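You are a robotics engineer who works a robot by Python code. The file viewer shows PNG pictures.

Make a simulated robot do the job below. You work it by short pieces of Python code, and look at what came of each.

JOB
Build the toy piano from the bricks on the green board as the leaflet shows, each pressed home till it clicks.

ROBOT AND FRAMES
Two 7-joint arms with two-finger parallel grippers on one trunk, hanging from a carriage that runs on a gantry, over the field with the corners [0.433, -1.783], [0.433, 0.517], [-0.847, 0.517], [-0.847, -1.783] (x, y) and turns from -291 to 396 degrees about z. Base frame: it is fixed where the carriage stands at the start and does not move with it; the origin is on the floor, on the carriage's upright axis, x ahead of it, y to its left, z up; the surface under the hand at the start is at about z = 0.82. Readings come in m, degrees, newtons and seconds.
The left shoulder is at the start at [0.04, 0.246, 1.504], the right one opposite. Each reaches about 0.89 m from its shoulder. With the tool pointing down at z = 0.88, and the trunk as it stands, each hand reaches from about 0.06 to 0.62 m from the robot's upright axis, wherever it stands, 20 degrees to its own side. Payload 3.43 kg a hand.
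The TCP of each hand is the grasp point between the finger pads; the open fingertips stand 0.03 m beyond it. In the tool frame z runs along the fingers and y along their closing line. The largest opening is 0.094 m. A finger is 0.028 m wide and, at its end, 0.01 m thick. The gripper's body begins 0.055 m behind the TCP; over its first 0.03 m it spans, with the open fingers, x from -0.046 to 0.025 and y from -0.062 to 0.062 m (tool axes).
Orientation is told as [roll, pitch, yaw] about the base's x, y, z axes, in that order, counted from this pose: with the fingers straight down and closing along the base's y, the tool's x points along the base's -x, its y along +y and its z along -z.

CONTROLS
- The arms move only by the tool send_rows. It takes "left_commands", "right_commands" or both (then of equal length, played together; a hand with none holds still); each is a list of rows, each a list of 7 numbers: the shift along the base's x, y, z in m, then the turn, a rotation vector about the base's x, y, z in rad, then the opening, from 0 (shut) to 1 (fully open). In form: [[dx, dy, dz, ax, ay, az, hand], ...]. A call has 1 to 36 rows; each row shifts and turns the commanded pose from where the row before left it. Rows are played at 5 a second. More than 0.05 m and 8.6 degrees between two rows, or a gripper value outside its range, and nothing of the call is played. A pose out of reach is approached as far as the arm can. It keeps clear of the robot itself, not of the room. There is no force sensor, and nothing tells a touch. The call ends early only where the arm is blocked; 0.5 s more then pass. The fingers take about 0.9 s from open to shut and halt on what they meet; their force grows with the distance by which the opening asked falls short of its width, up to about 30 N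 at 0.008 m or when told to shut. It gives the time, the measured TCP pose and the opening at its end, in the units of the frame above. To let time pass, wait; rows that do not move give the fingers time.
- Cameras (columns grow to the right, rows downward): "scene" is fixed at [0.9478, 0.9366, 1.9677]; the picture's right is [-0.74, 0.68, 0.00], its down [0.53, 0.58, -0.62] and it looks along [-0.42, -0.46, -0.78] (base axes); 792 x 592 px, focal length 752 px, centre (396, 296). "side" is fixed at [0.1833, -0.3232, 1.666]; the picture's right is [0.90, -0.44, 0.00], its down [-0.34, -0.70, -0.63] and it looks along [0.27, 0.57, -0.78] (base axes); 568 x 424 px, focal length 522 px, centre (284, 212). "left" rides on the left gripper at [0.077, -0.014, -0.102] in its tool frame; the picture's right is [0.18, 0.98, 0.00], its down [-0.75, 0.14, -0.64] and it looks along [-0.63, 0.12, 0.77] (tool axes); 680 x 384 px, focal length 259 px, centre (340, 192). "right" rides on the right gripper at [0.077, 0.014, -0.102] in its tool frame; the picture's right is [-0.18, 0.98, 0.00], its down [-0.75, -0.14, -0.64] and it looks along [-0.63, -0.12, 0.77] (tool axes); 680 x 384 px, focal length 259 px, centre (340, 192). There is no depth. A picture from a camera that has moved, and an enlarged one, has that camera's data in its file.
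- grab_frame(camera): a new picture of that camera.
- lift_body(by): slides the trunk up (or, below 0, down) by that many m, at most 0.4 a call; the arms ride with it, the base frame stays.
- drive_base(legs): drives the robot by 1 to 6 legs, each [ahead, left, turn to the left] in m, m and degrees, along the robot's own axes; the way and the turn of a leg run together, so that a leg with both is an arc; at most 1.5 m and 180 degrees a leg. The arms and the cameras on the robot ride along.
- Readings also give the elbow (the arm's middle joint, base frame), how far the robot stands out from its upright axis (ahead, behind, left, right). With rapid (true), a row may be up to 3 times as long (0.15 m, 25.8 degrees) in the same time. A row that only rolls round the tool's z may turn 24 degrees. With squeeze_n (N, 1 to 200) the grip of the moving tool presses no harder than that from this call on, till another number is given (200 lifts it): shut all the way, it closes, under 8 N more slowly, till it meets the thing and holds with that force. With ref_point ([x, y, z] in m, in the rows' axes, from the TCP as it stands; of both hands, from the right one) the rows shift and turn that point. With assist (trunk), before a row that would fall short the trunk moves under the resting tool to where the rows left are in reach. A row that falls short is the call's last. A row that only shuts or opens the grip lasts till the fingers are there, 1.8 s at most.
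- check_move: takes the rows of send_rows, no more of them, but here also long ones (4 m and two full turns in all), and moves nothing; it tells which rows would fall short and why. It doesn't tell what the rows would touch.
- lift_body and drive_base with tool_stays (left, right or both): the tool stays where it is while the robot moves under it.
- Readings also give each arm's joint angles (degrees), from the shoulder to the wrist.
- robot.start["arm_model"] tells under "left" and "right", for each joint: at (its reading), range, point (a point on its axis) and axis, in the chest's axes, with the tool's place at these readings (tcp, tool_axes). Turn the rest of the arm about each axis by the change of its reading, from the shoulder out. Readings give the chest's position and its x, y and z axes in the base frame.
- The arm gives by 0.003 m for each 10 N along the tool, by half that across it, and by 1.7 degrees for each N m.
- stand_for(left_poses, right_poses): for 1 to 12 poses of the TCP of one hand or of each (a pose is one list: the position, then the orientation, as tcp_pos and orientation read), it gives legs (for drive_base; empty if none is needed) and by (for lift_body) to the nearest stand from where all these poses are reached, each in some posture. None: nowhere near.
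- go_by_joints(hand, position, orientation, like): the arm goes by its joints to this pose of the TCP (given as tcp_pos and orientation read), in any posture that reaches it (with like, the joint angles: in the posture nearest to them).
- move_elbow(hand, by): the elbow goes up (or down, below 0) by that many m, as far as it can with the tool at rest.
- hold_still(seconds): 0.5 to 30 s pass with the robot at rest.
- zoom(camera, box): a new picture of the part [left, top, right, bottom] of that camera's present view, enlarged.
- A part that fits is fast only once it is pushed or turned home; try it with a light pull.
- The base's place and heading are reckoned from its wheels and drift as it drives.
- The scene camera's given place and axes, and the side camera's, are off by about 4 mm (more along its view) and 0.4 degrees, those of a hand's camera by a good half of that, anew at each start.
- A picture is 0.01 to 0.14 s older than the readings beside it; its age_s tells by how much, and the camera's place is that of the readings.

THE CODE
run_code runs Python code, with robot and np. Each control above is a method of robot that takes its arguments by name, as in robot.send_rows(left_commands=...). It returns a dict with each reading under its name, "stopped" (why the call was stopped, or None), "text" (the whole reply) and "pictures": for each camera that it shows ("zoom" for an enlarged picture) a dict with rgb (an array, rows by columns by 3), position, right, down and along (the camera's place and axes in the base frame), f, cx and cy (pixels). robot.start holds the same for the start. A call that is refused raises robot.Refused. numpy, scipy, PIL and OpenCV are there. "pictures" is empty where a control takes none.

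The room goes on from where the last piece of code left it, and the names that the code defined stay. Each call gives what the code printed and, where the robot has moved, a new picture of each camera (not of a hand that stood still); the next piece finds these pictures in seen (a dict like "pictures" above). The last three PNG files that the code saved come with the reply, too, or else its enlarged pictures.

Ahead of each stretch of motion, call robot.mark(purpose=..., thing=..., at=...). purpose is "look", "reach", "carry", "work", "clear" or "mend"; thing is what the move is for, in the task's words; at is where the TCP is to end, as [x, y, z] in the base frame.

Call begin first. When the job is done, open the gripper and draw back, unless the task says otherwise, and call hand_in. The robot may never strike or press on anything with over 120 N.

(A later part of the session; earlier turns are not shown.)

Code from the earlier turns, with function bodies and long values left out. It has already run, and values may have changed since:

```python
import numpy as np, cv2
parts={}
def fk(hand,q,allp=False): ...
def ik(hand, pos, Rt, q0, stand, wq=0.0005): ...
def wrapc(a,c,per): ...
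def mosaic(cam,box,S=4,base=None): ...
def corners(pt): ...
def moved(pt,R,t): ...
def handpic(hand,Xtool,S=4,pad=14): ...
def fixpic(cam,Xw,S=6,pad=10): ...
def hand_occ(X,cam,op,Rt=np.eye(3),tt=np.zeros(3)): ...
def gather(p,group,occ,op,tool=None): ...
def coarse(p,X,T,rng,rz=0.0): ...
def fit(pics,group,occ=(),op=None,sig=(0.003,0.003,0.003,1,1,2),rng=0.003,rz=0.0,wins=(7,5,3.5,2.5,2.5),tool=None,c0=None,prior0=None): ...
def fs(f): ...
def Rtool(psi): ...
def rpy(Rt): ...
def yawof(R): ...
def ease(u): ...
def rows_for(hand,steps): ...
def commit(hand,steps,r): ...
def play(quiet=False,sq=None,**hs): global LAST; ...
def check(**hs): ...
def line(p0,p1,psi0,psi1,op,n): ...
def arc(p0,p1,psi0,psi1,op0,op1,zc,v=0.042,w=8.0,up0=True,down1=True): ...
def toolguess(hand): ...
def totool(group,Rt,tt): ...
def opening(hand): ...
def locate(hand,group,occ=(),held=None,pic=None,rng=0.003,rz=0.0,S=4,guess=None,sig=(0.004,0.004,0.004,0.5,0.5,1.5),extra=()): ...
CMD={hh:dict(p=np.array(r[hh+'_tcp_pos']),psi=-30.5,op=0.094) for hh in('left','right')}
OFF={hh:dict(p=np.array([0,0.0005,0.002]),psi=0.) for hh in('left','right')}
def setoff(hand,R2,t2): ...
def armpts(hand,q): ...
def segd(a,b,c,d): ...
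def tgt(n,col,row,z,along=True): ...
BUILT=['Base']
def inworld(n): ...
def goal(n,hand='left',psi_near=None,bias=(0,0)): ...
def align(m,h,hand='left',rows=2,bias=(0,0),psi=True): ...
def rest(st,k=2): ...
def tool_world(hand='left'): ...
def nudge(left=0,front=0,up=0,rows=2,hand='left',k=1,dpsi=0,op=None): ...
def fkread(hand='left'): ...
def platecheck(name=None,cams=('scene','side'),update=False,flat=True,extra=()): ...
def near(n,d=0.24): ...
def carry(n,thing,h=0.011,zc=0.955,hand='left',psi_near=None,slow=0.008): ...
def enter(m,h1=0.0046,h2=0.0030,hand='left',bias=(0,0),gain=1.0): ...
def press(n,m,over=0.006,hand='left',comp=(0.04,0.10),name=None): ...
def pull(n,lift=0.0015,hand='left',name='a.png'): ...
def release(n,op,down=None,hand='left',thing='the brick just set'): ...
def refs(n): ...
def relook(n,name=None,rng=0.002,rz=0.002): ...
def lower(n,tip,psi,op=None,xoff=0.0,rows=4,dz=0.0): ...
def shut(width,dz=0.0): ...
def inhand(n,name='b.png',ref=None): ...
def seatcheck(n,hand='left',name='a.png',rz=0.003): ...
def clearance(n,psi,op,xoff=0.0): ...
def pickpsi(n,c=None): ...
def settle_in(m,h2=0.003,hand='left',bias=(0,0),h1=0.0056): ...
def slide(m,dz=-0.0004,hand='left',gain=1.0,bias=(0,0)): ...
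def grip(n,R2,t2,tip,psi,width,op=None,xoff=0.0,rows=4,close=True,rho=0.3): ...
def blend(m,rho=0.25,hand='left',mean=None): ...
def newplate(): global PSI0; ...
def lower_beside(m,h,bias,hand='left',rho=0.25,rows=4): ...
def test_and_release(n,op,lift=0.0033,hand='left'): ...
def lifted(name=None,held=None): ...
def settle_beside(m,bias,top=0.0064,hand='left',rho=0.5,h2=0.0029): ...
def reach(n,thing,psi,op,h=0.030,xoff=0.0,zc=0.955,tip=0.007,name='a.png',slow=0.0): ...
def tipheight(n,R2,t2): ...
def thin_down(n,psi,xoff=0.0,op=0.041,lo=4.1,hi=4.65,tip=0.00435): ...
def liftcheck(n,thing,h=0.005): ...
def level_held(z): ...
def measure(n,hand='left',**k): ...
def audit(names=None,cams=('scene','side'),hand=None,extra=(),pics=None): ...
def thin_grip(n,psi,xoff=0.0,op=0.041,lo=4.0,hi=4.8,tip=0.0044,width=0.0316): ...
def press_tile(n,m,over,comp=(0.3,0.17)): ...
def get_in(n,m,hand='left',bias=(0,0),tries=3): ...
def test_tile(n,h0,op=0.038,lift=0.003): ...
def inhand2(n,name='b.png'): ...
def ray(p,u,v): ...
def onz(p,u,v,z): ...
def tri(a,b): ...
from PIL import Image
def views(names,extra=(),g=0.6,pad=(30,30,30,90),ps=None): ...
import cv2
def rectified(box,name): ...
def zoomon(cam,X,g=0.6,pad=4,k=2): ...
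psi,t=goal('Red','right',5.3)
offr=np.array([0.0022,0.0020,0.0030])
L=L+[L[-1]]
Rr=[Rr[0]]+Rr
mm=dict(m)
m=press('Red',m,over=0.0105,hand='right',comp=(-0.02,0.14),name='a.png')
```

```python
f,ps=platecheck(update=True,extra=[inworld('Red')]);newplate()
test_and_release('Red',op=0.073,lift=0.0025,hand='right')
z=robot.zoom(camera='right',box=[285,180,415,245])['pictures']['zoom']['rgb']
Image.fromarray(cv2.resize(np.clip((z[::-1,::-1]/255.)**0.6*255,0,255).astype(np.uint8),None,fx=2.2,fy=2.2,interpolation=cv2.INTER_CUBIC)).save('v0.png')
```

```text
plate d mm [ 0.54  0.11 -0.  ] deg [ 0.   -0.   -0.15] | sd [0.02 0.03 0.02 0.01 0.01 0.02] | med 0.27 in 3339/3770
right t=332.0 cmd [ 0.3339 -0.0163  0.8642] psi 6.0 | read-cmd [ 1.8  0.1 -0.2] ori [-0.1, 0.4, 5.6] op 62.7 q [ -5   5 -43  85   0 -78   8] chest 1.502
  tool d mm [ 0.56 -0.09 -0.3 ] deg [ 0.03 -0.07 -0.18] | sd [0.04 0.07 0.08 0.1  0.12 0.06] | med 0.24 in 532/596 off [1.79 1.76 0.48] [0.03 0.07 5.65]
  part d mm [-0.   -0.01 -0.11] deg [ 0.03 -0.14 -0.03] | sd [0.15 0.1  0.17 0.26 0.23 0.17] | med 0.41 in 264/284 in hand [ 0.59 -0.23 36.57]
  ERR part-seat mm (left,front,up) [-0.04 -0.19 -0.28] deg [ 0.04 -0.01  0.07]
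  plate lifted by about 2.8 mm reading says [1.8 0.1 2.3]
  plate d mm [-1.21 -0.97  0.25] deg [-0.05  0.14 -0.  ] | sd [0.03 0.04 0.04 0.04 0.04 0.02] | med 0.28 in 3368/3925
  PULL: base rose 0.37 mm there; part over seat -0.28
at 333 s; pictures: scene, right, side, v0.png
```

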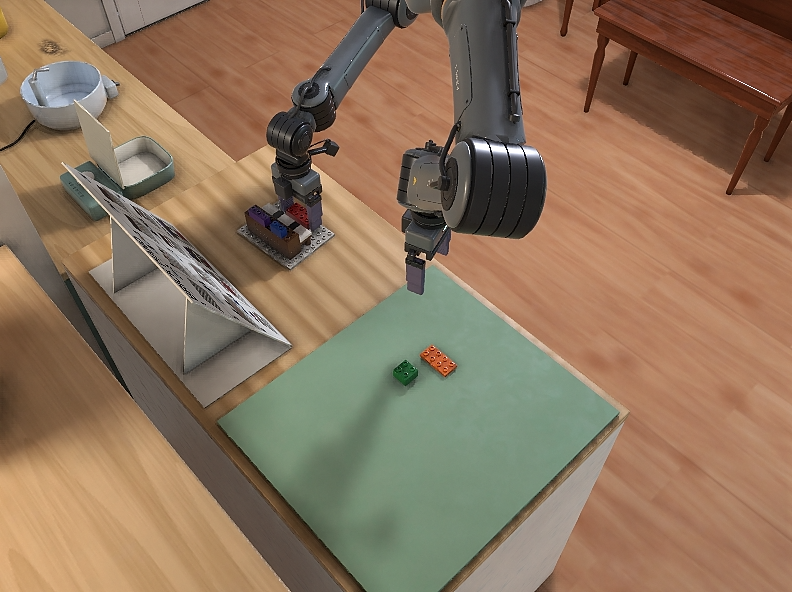

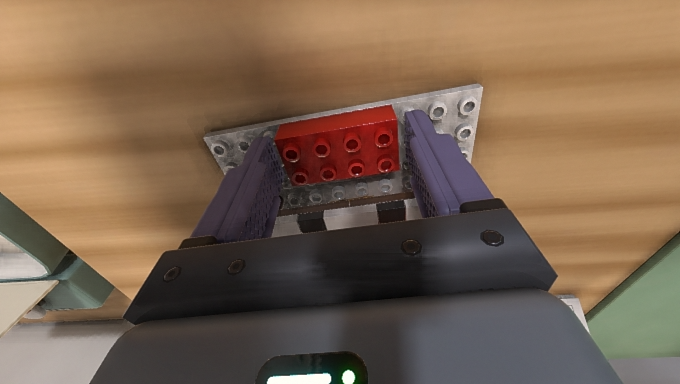

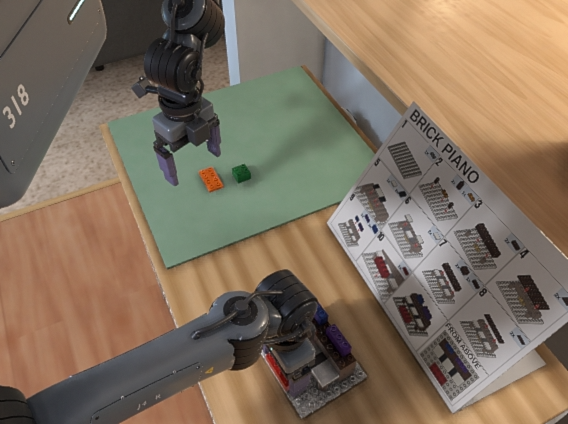

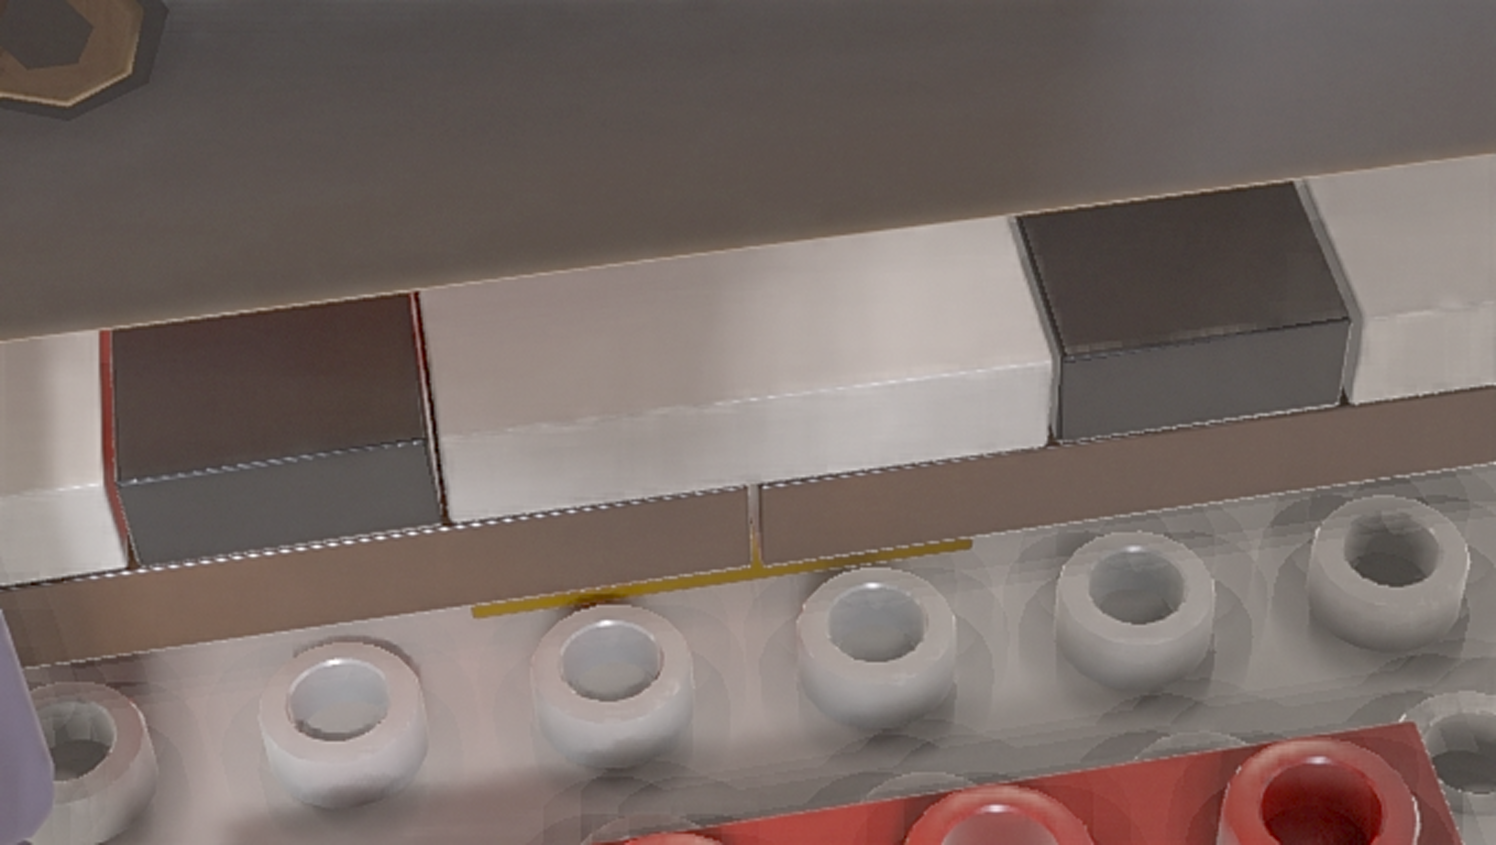

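```python
cr=CMD['right'];end=np.array([0.23,-0.26,0.99])
Rr=rest(arc(cr['p'],end,cr['psi'],5.0,cr['op'],0.092,0.99,down1=False),1)
print([(s[0].round(3).tolist(),round(float(s[2]),3)) for s in Rr[:5]])
assert 'every row is in reach' in check(right=Rr)['text']
robot.mark(purpose='clear',thing='the finished toy piano',at=list(map(float,end)))
play(right=Rr)
f,ps=platecheck(update=True);newplate()
print(BUILT,parts['Base']['t'],np.degrees(parts['Base']['yaw']))
ps,grp=audit()
views(('Pu','Bl','Base'),ps=ps,g=0.75,pad=(20,20,20,20))
```

```text
[([0.334, -0.016, 0.879], 0.073), ([0.334, -0.016, 0.911], 0.073), ([0.333, -0.019, 0.951], 0.073), ([0.324, -0.04, 0.984], 0.076), ([0.308, -0.077, 0.99], 0.082)]
right t=335.8 cmd [ 0.23 -0.26  0.99] psi 5.0 | read-cmd [-1.5  1.2 -1.7] ori [0.2, -0.1, 4.8] op 92.7 q [-19  -4  10 115  -7 -96 -39] chest 1.503
  plate d mm [0.33 0.33 0.01] deg [ 0.   -0.   -0.04] | sd [0.02 0.02 0.02 0.01 0.01 0.02] | med 0.28 in 5485/5986
['Base', 'C2', 'C1', 'Y', 'B24a', 'B24c', 'P44a', 'P44b', 'W1', 'K2', 'K1', 'W2', 'W3', 'B22a', 'B24b', 'B22b', 'P24a', 'P24b', 'Pu', 'Bl', 'Red'] [ 0.383  -0.0097  0.822 ] 95.57359443461925
  base d mm [-0.02  0.01 -0.03] deg [-0.01  0.04  0.02] | sd [0.03 0.03 0.05 0.05 0.06 0.02] | med 0.21 in 2108/2191
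   C2 not seen
  C1    d mm [ 0.01 -0.02  0.05] deg [ 0.01 -0.   -0.  ] | sd [0.16 0.17 0.38 0.98 0.98 0.2 ] | med 0.11 in 23/27
   Y not seen
  B24a  d mm [ 0.   -0.01  0.18] deg [0.08 0.08 0.02] | sd [0.17 0.17 0.85 0.89 0.85 0.19] | med 0.20 in 44/48
  B24c  d mm [ 0.03 -0.02  0.01] deg [ 0.05  0.07 -0.05] | sd [0.16 0.19 0.39 0.63 0.79 0.18] | med 0.31 in 81/88
  P44a  d mm [ 0.01  0.03 -0.45] deg [-0.12  0.18 -0.01] | sd [0.14 0.15 0.29 0.56 0.63 0.16] | med 0.08 in 107/109
  P44b  d mm [ 0.04 -0.02 -0.37] deg [ 0.21  0.23 -0.01] | sd [0.13 0.18 0.26 0.51 0.52 0.17] | med 0.17 in 108/127
  W1    d mm [-0.04  0.05  0.24] deg [ 0.39  0.1  -0.01] | sd [0.09 0.11 0.22 0.65 0.74 0.18] | med 0.15 in 127/142
  K2    d mm [-0.03  0.13  0.05] deg [-0.47 -0.03 -0.02] | sd [0.12 0.16 0.32 0.91 0.83 0.2 ] | med 0.59 in 58/91
  K1    d mm [-0.07  0.2   0.32] deg [-0.59 -0.21  0.  ] | sd [0.12 0.15 0.28 0.83 0.81 0.2 ] | med 0.81 in 80/116
  W2    d mm [-0.06 -0.    0.1 ] deg [-0.09  0.04  0.03] | sd [0.09 0.1  0.24 0.69 0.74 0.18] | med 0.25 in 152/167
  W3    d mm [0.02 0.03 0.18] deg [-0.42  0.28 -0.01] | sd [0.09 0.1  0.15 0.51 0.63 0.18] | med 0.14 in 180/186
  B22a  d mm [-0.02  0.   -0.56] deg [-0.03 -0.06  0.03] | sd [0.17 0.17 0.37 0.72 0.51 0.19] | med 0.30 in 55/70
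  B24b  d mm [-0.01  0.01 -0.43] deg [ 0.02  0.06 -0.02] | sd [0.17 0.19 0.76 0.7  0.83 0.19] | med 0.17 in 50/56
  B22b  d mm [-0.02  0.01  0.21] deg [0.04 0.05 0.  ] | sd [0.16 0.19 0.4  0.87 0.81 0.19] | med 0.20 in 63/72
  P24a  d mm [ 0.02 -0.01  0.19] deg [ 0.23 -0.24 -0.01] | sd [0.08 0.08 0.12 0.28 0.48 0.12] | med 0.30 in 406/441
  P24b  d mm [ 0.06 -0.09  0.23] deg [-0.01 -0.22 -0.04] | sd [0.08 0.08 0.1  0.24 0.44 0.12] | med 0.30 in 456/501
  Pu    d mm [-0.09 -0.04  0.11] deg [ 0.07  0.03 -0.11] | sd [0.09 0.11 0.1  0.29 0.32 0.15] | med 0.21 in 407/446
  Bl    d mm [-0.04 -0.06  0.18] deg [ 0.11  0.09 -0.02] | sd [0.11 0.13 0.11 0.37 0.37 0.18] | med 0.26 in 312/332
  Red   d mm [0.09 0.01 0.01] deg [-0.   -0.16 -0.01] | sd [0.08 0.08 0.08 0.2  0.24 0.1 ] | med 0.19 in 742/760
at 336 s; pictures: scene, right, side, v0.png, v1.png
```

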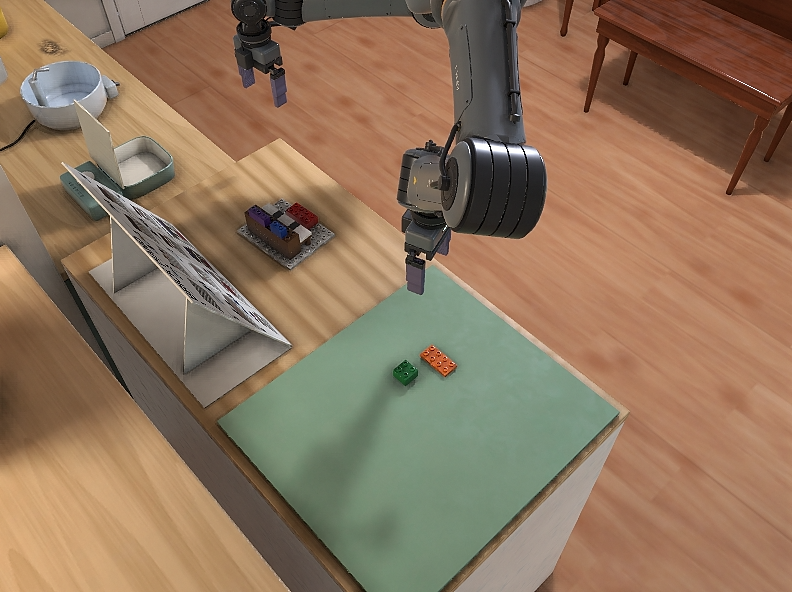

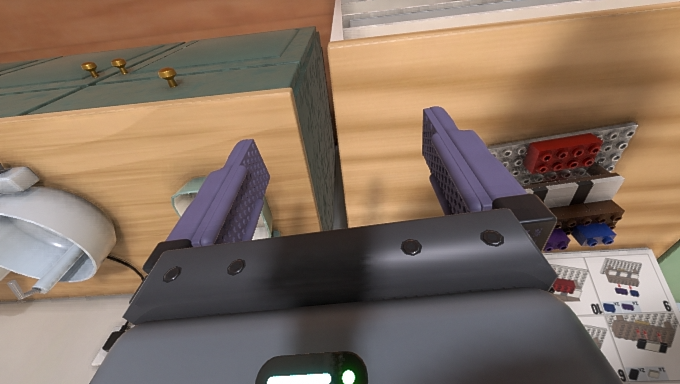

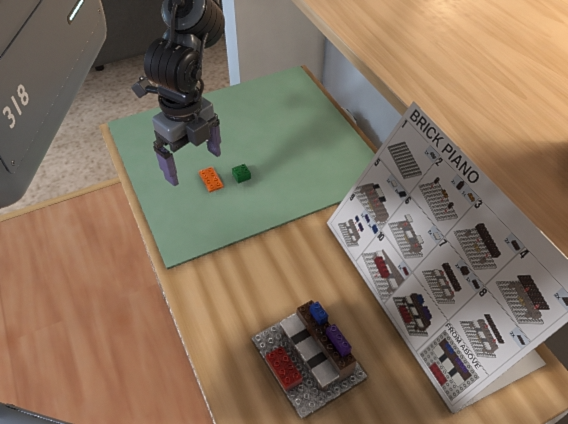

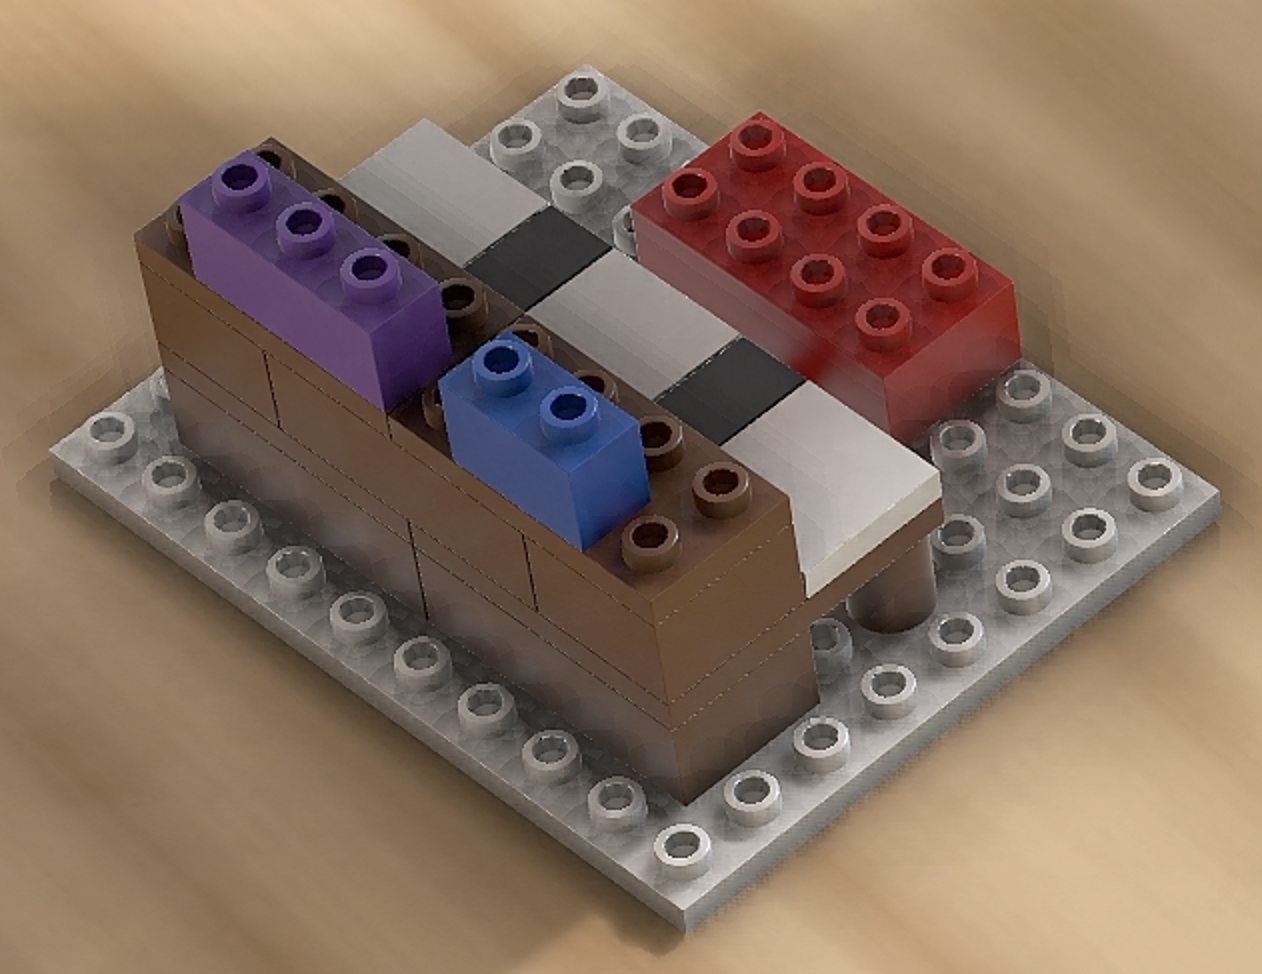

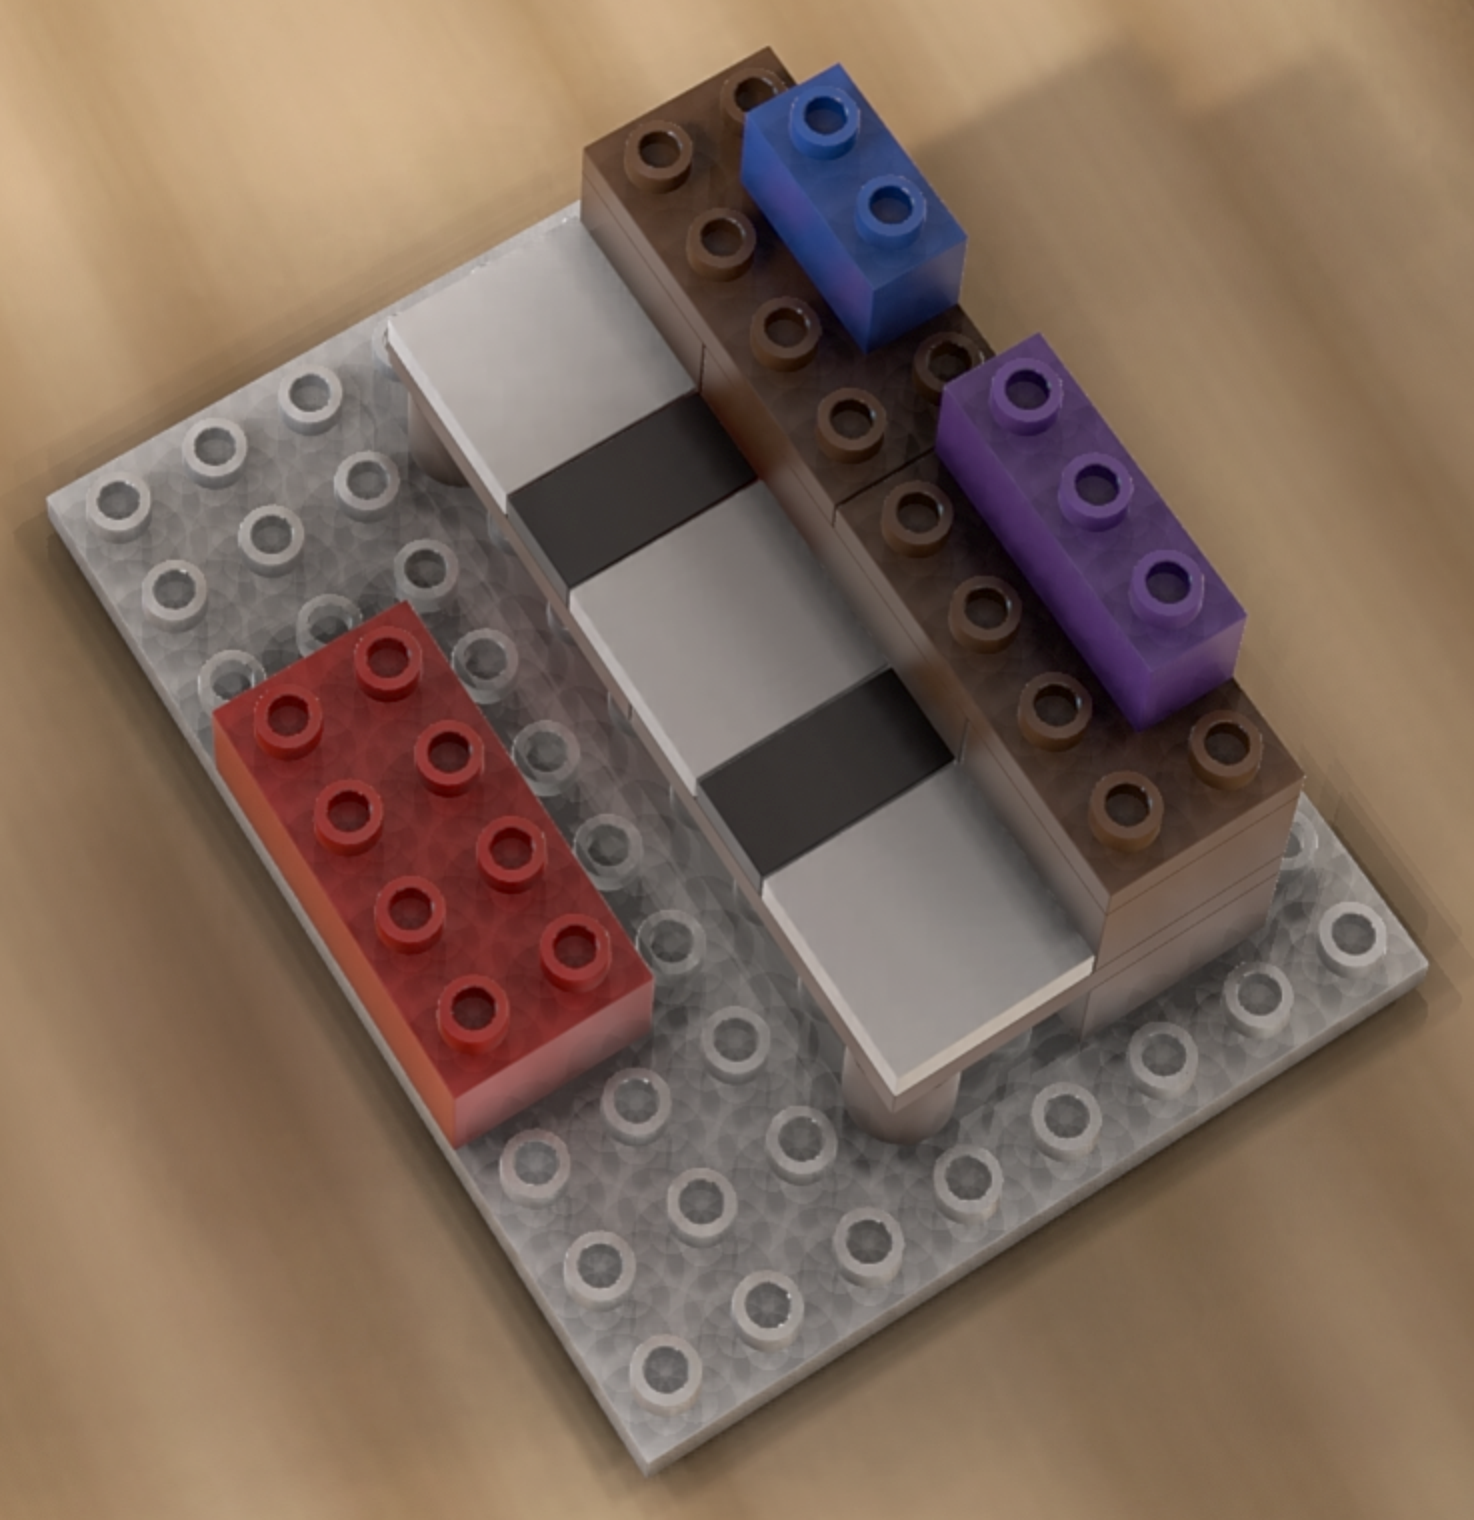

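```python
s0=robot.start['pictures']['scene']['rgb'];s1=robot.grab_frame(camera='scene')['pictures']['scene']['rgb']
Image.fromarray(np.hstack([s0,s1])).save('v0.png')
# leaflet, rectified from enlarged tiles
S=5;x0,y0,x1,y1=320,96,568,424
big=np.zeros(((y1-y0)*S,(x1-x0)*S,3),np.uint8)
for yy in range(y0,y1,82):
    for xx in range(x0,x1,124):
        z=robot.zoom(camera='side',box=[xx,yy,xx+124,yy+82])['pictures']['zoom']
        ref=robot.start['pictures']['side'];k=z['f']/ref['f']
        M=np.array([[S/k,0,(ref['cx']-z['cx']/k-x0)*S],[0,S/k,(ref['cy']-z['cy']/k-y0)*S]])
        w=cv2.warpAffine(z['rgb'],M,big.shape[1::-1],flags=cv2.INTER_CUBIC)
        sl=(slice((yy-y0)*S,(yy+82-y0)*S),slice((xx-x0)*S,(xx+124-x0)*S));big[sl]=w[sl]
def pj(P):
    d=np.array(P)-np.array(ref['position']);return (np.array([d@np.array(ref['right']),d@np.array(ref['down'])])/(d@np.array(ref['along']))*ref['f']+[ref['cx'],ref['cy']]-[x0,y0])*S
tl=np.array([0.7063,0.2212,1.0842]);bl=np.array([0.554,0.229,0.822]);br=np.array([0.545,-0.193,0.822]);tr=tl+br-bl
src=np.float32([(np.array([415,102])-[x0,y0])*S,pj(tr),(np.array([453,412])-[x0,y0])*S,(np.array([329,222])-[x0,y0])*S])
Hm=cv2.getPerspectiveTransform(src,np.float32([[0,0],[1700,0],[1700,1210],[0,1210]]))
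Image.fromarray(np.clip((cv2.warpPerspective(big,Hm,(1700,1210),flags=cv2.INTER_CUBIC)/255.)**0.7*270,0,255).astype(np.uint8)).save('v1.png')
```

```text
at 336 s; pictures: v0.png, v1.png
```

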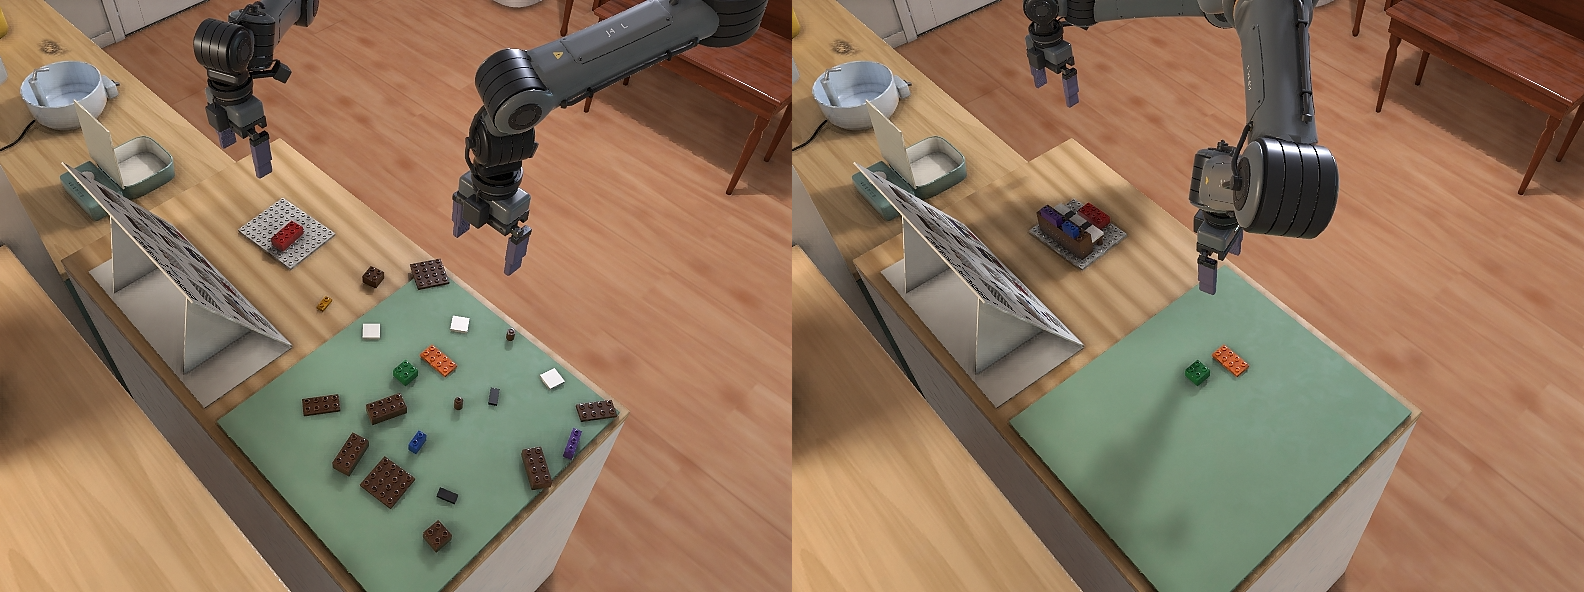

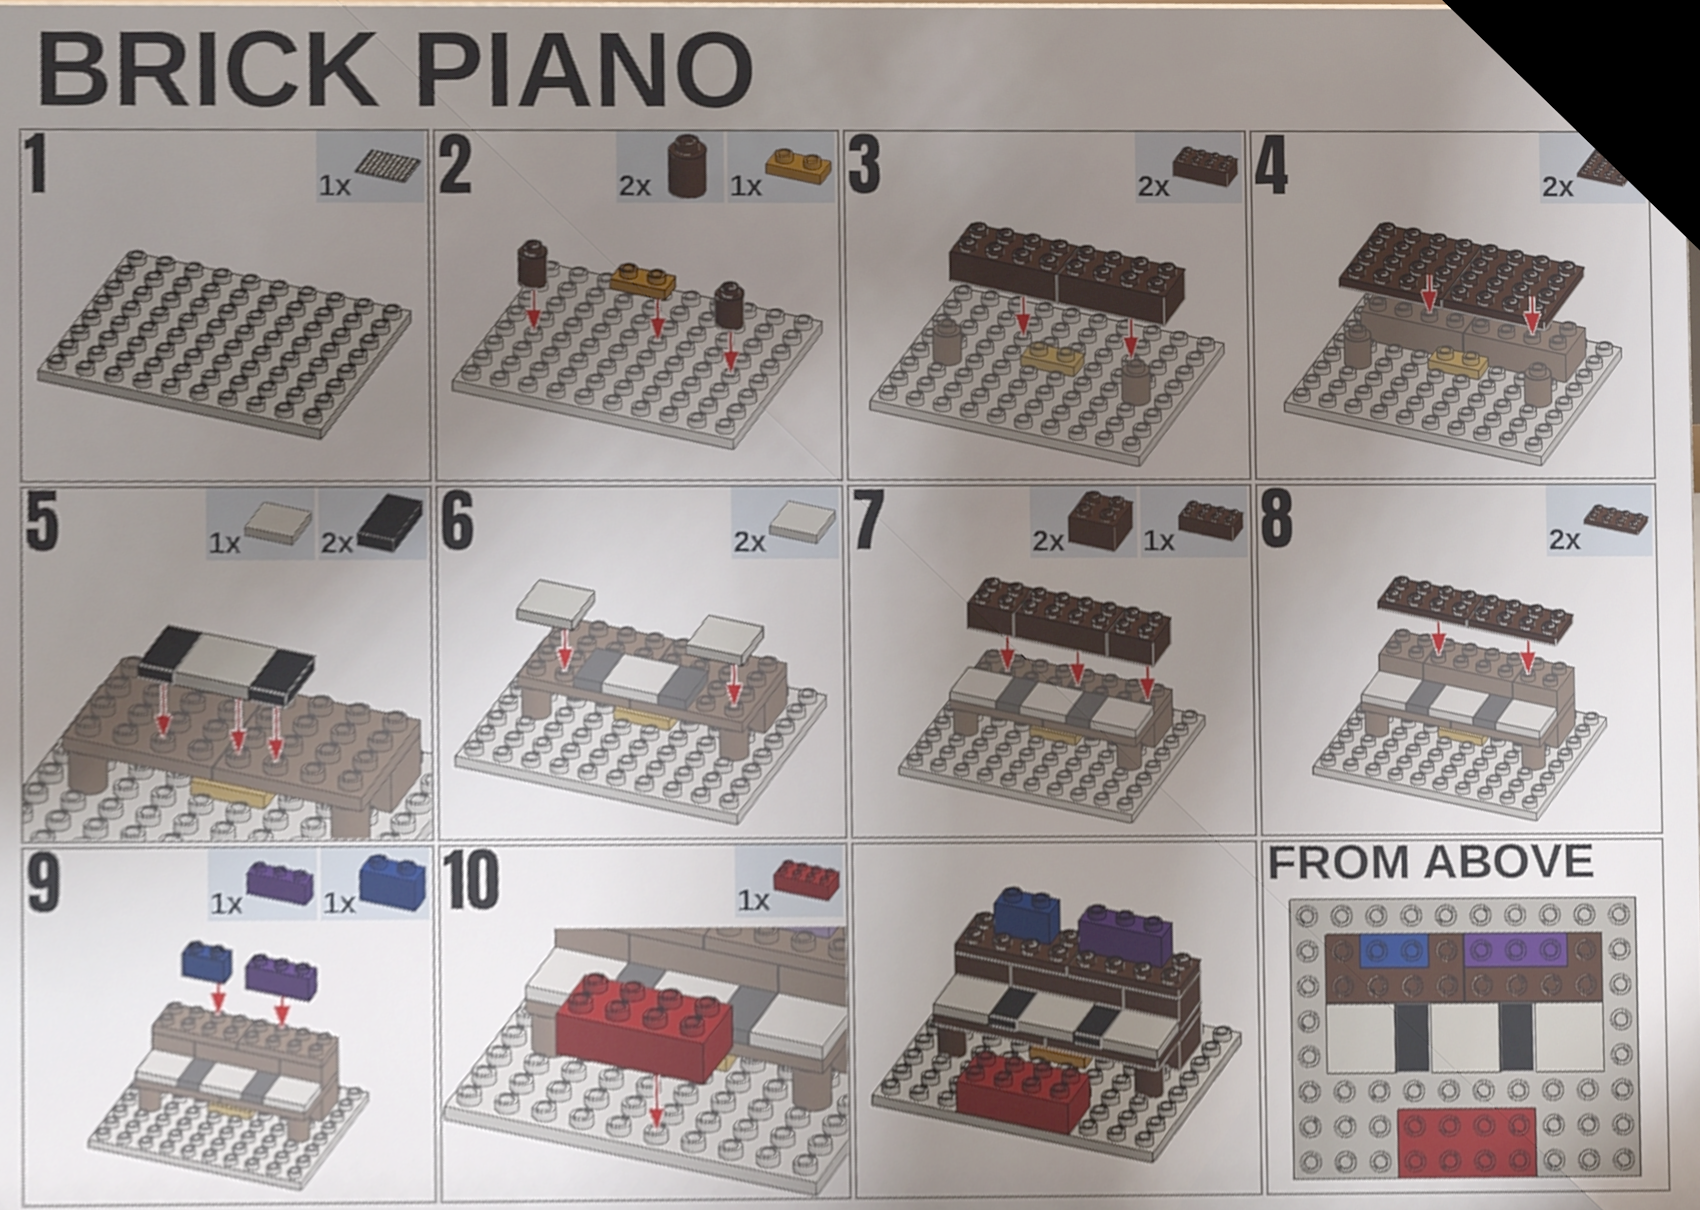

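Request:
hand_in()

```text
Handed in.
```

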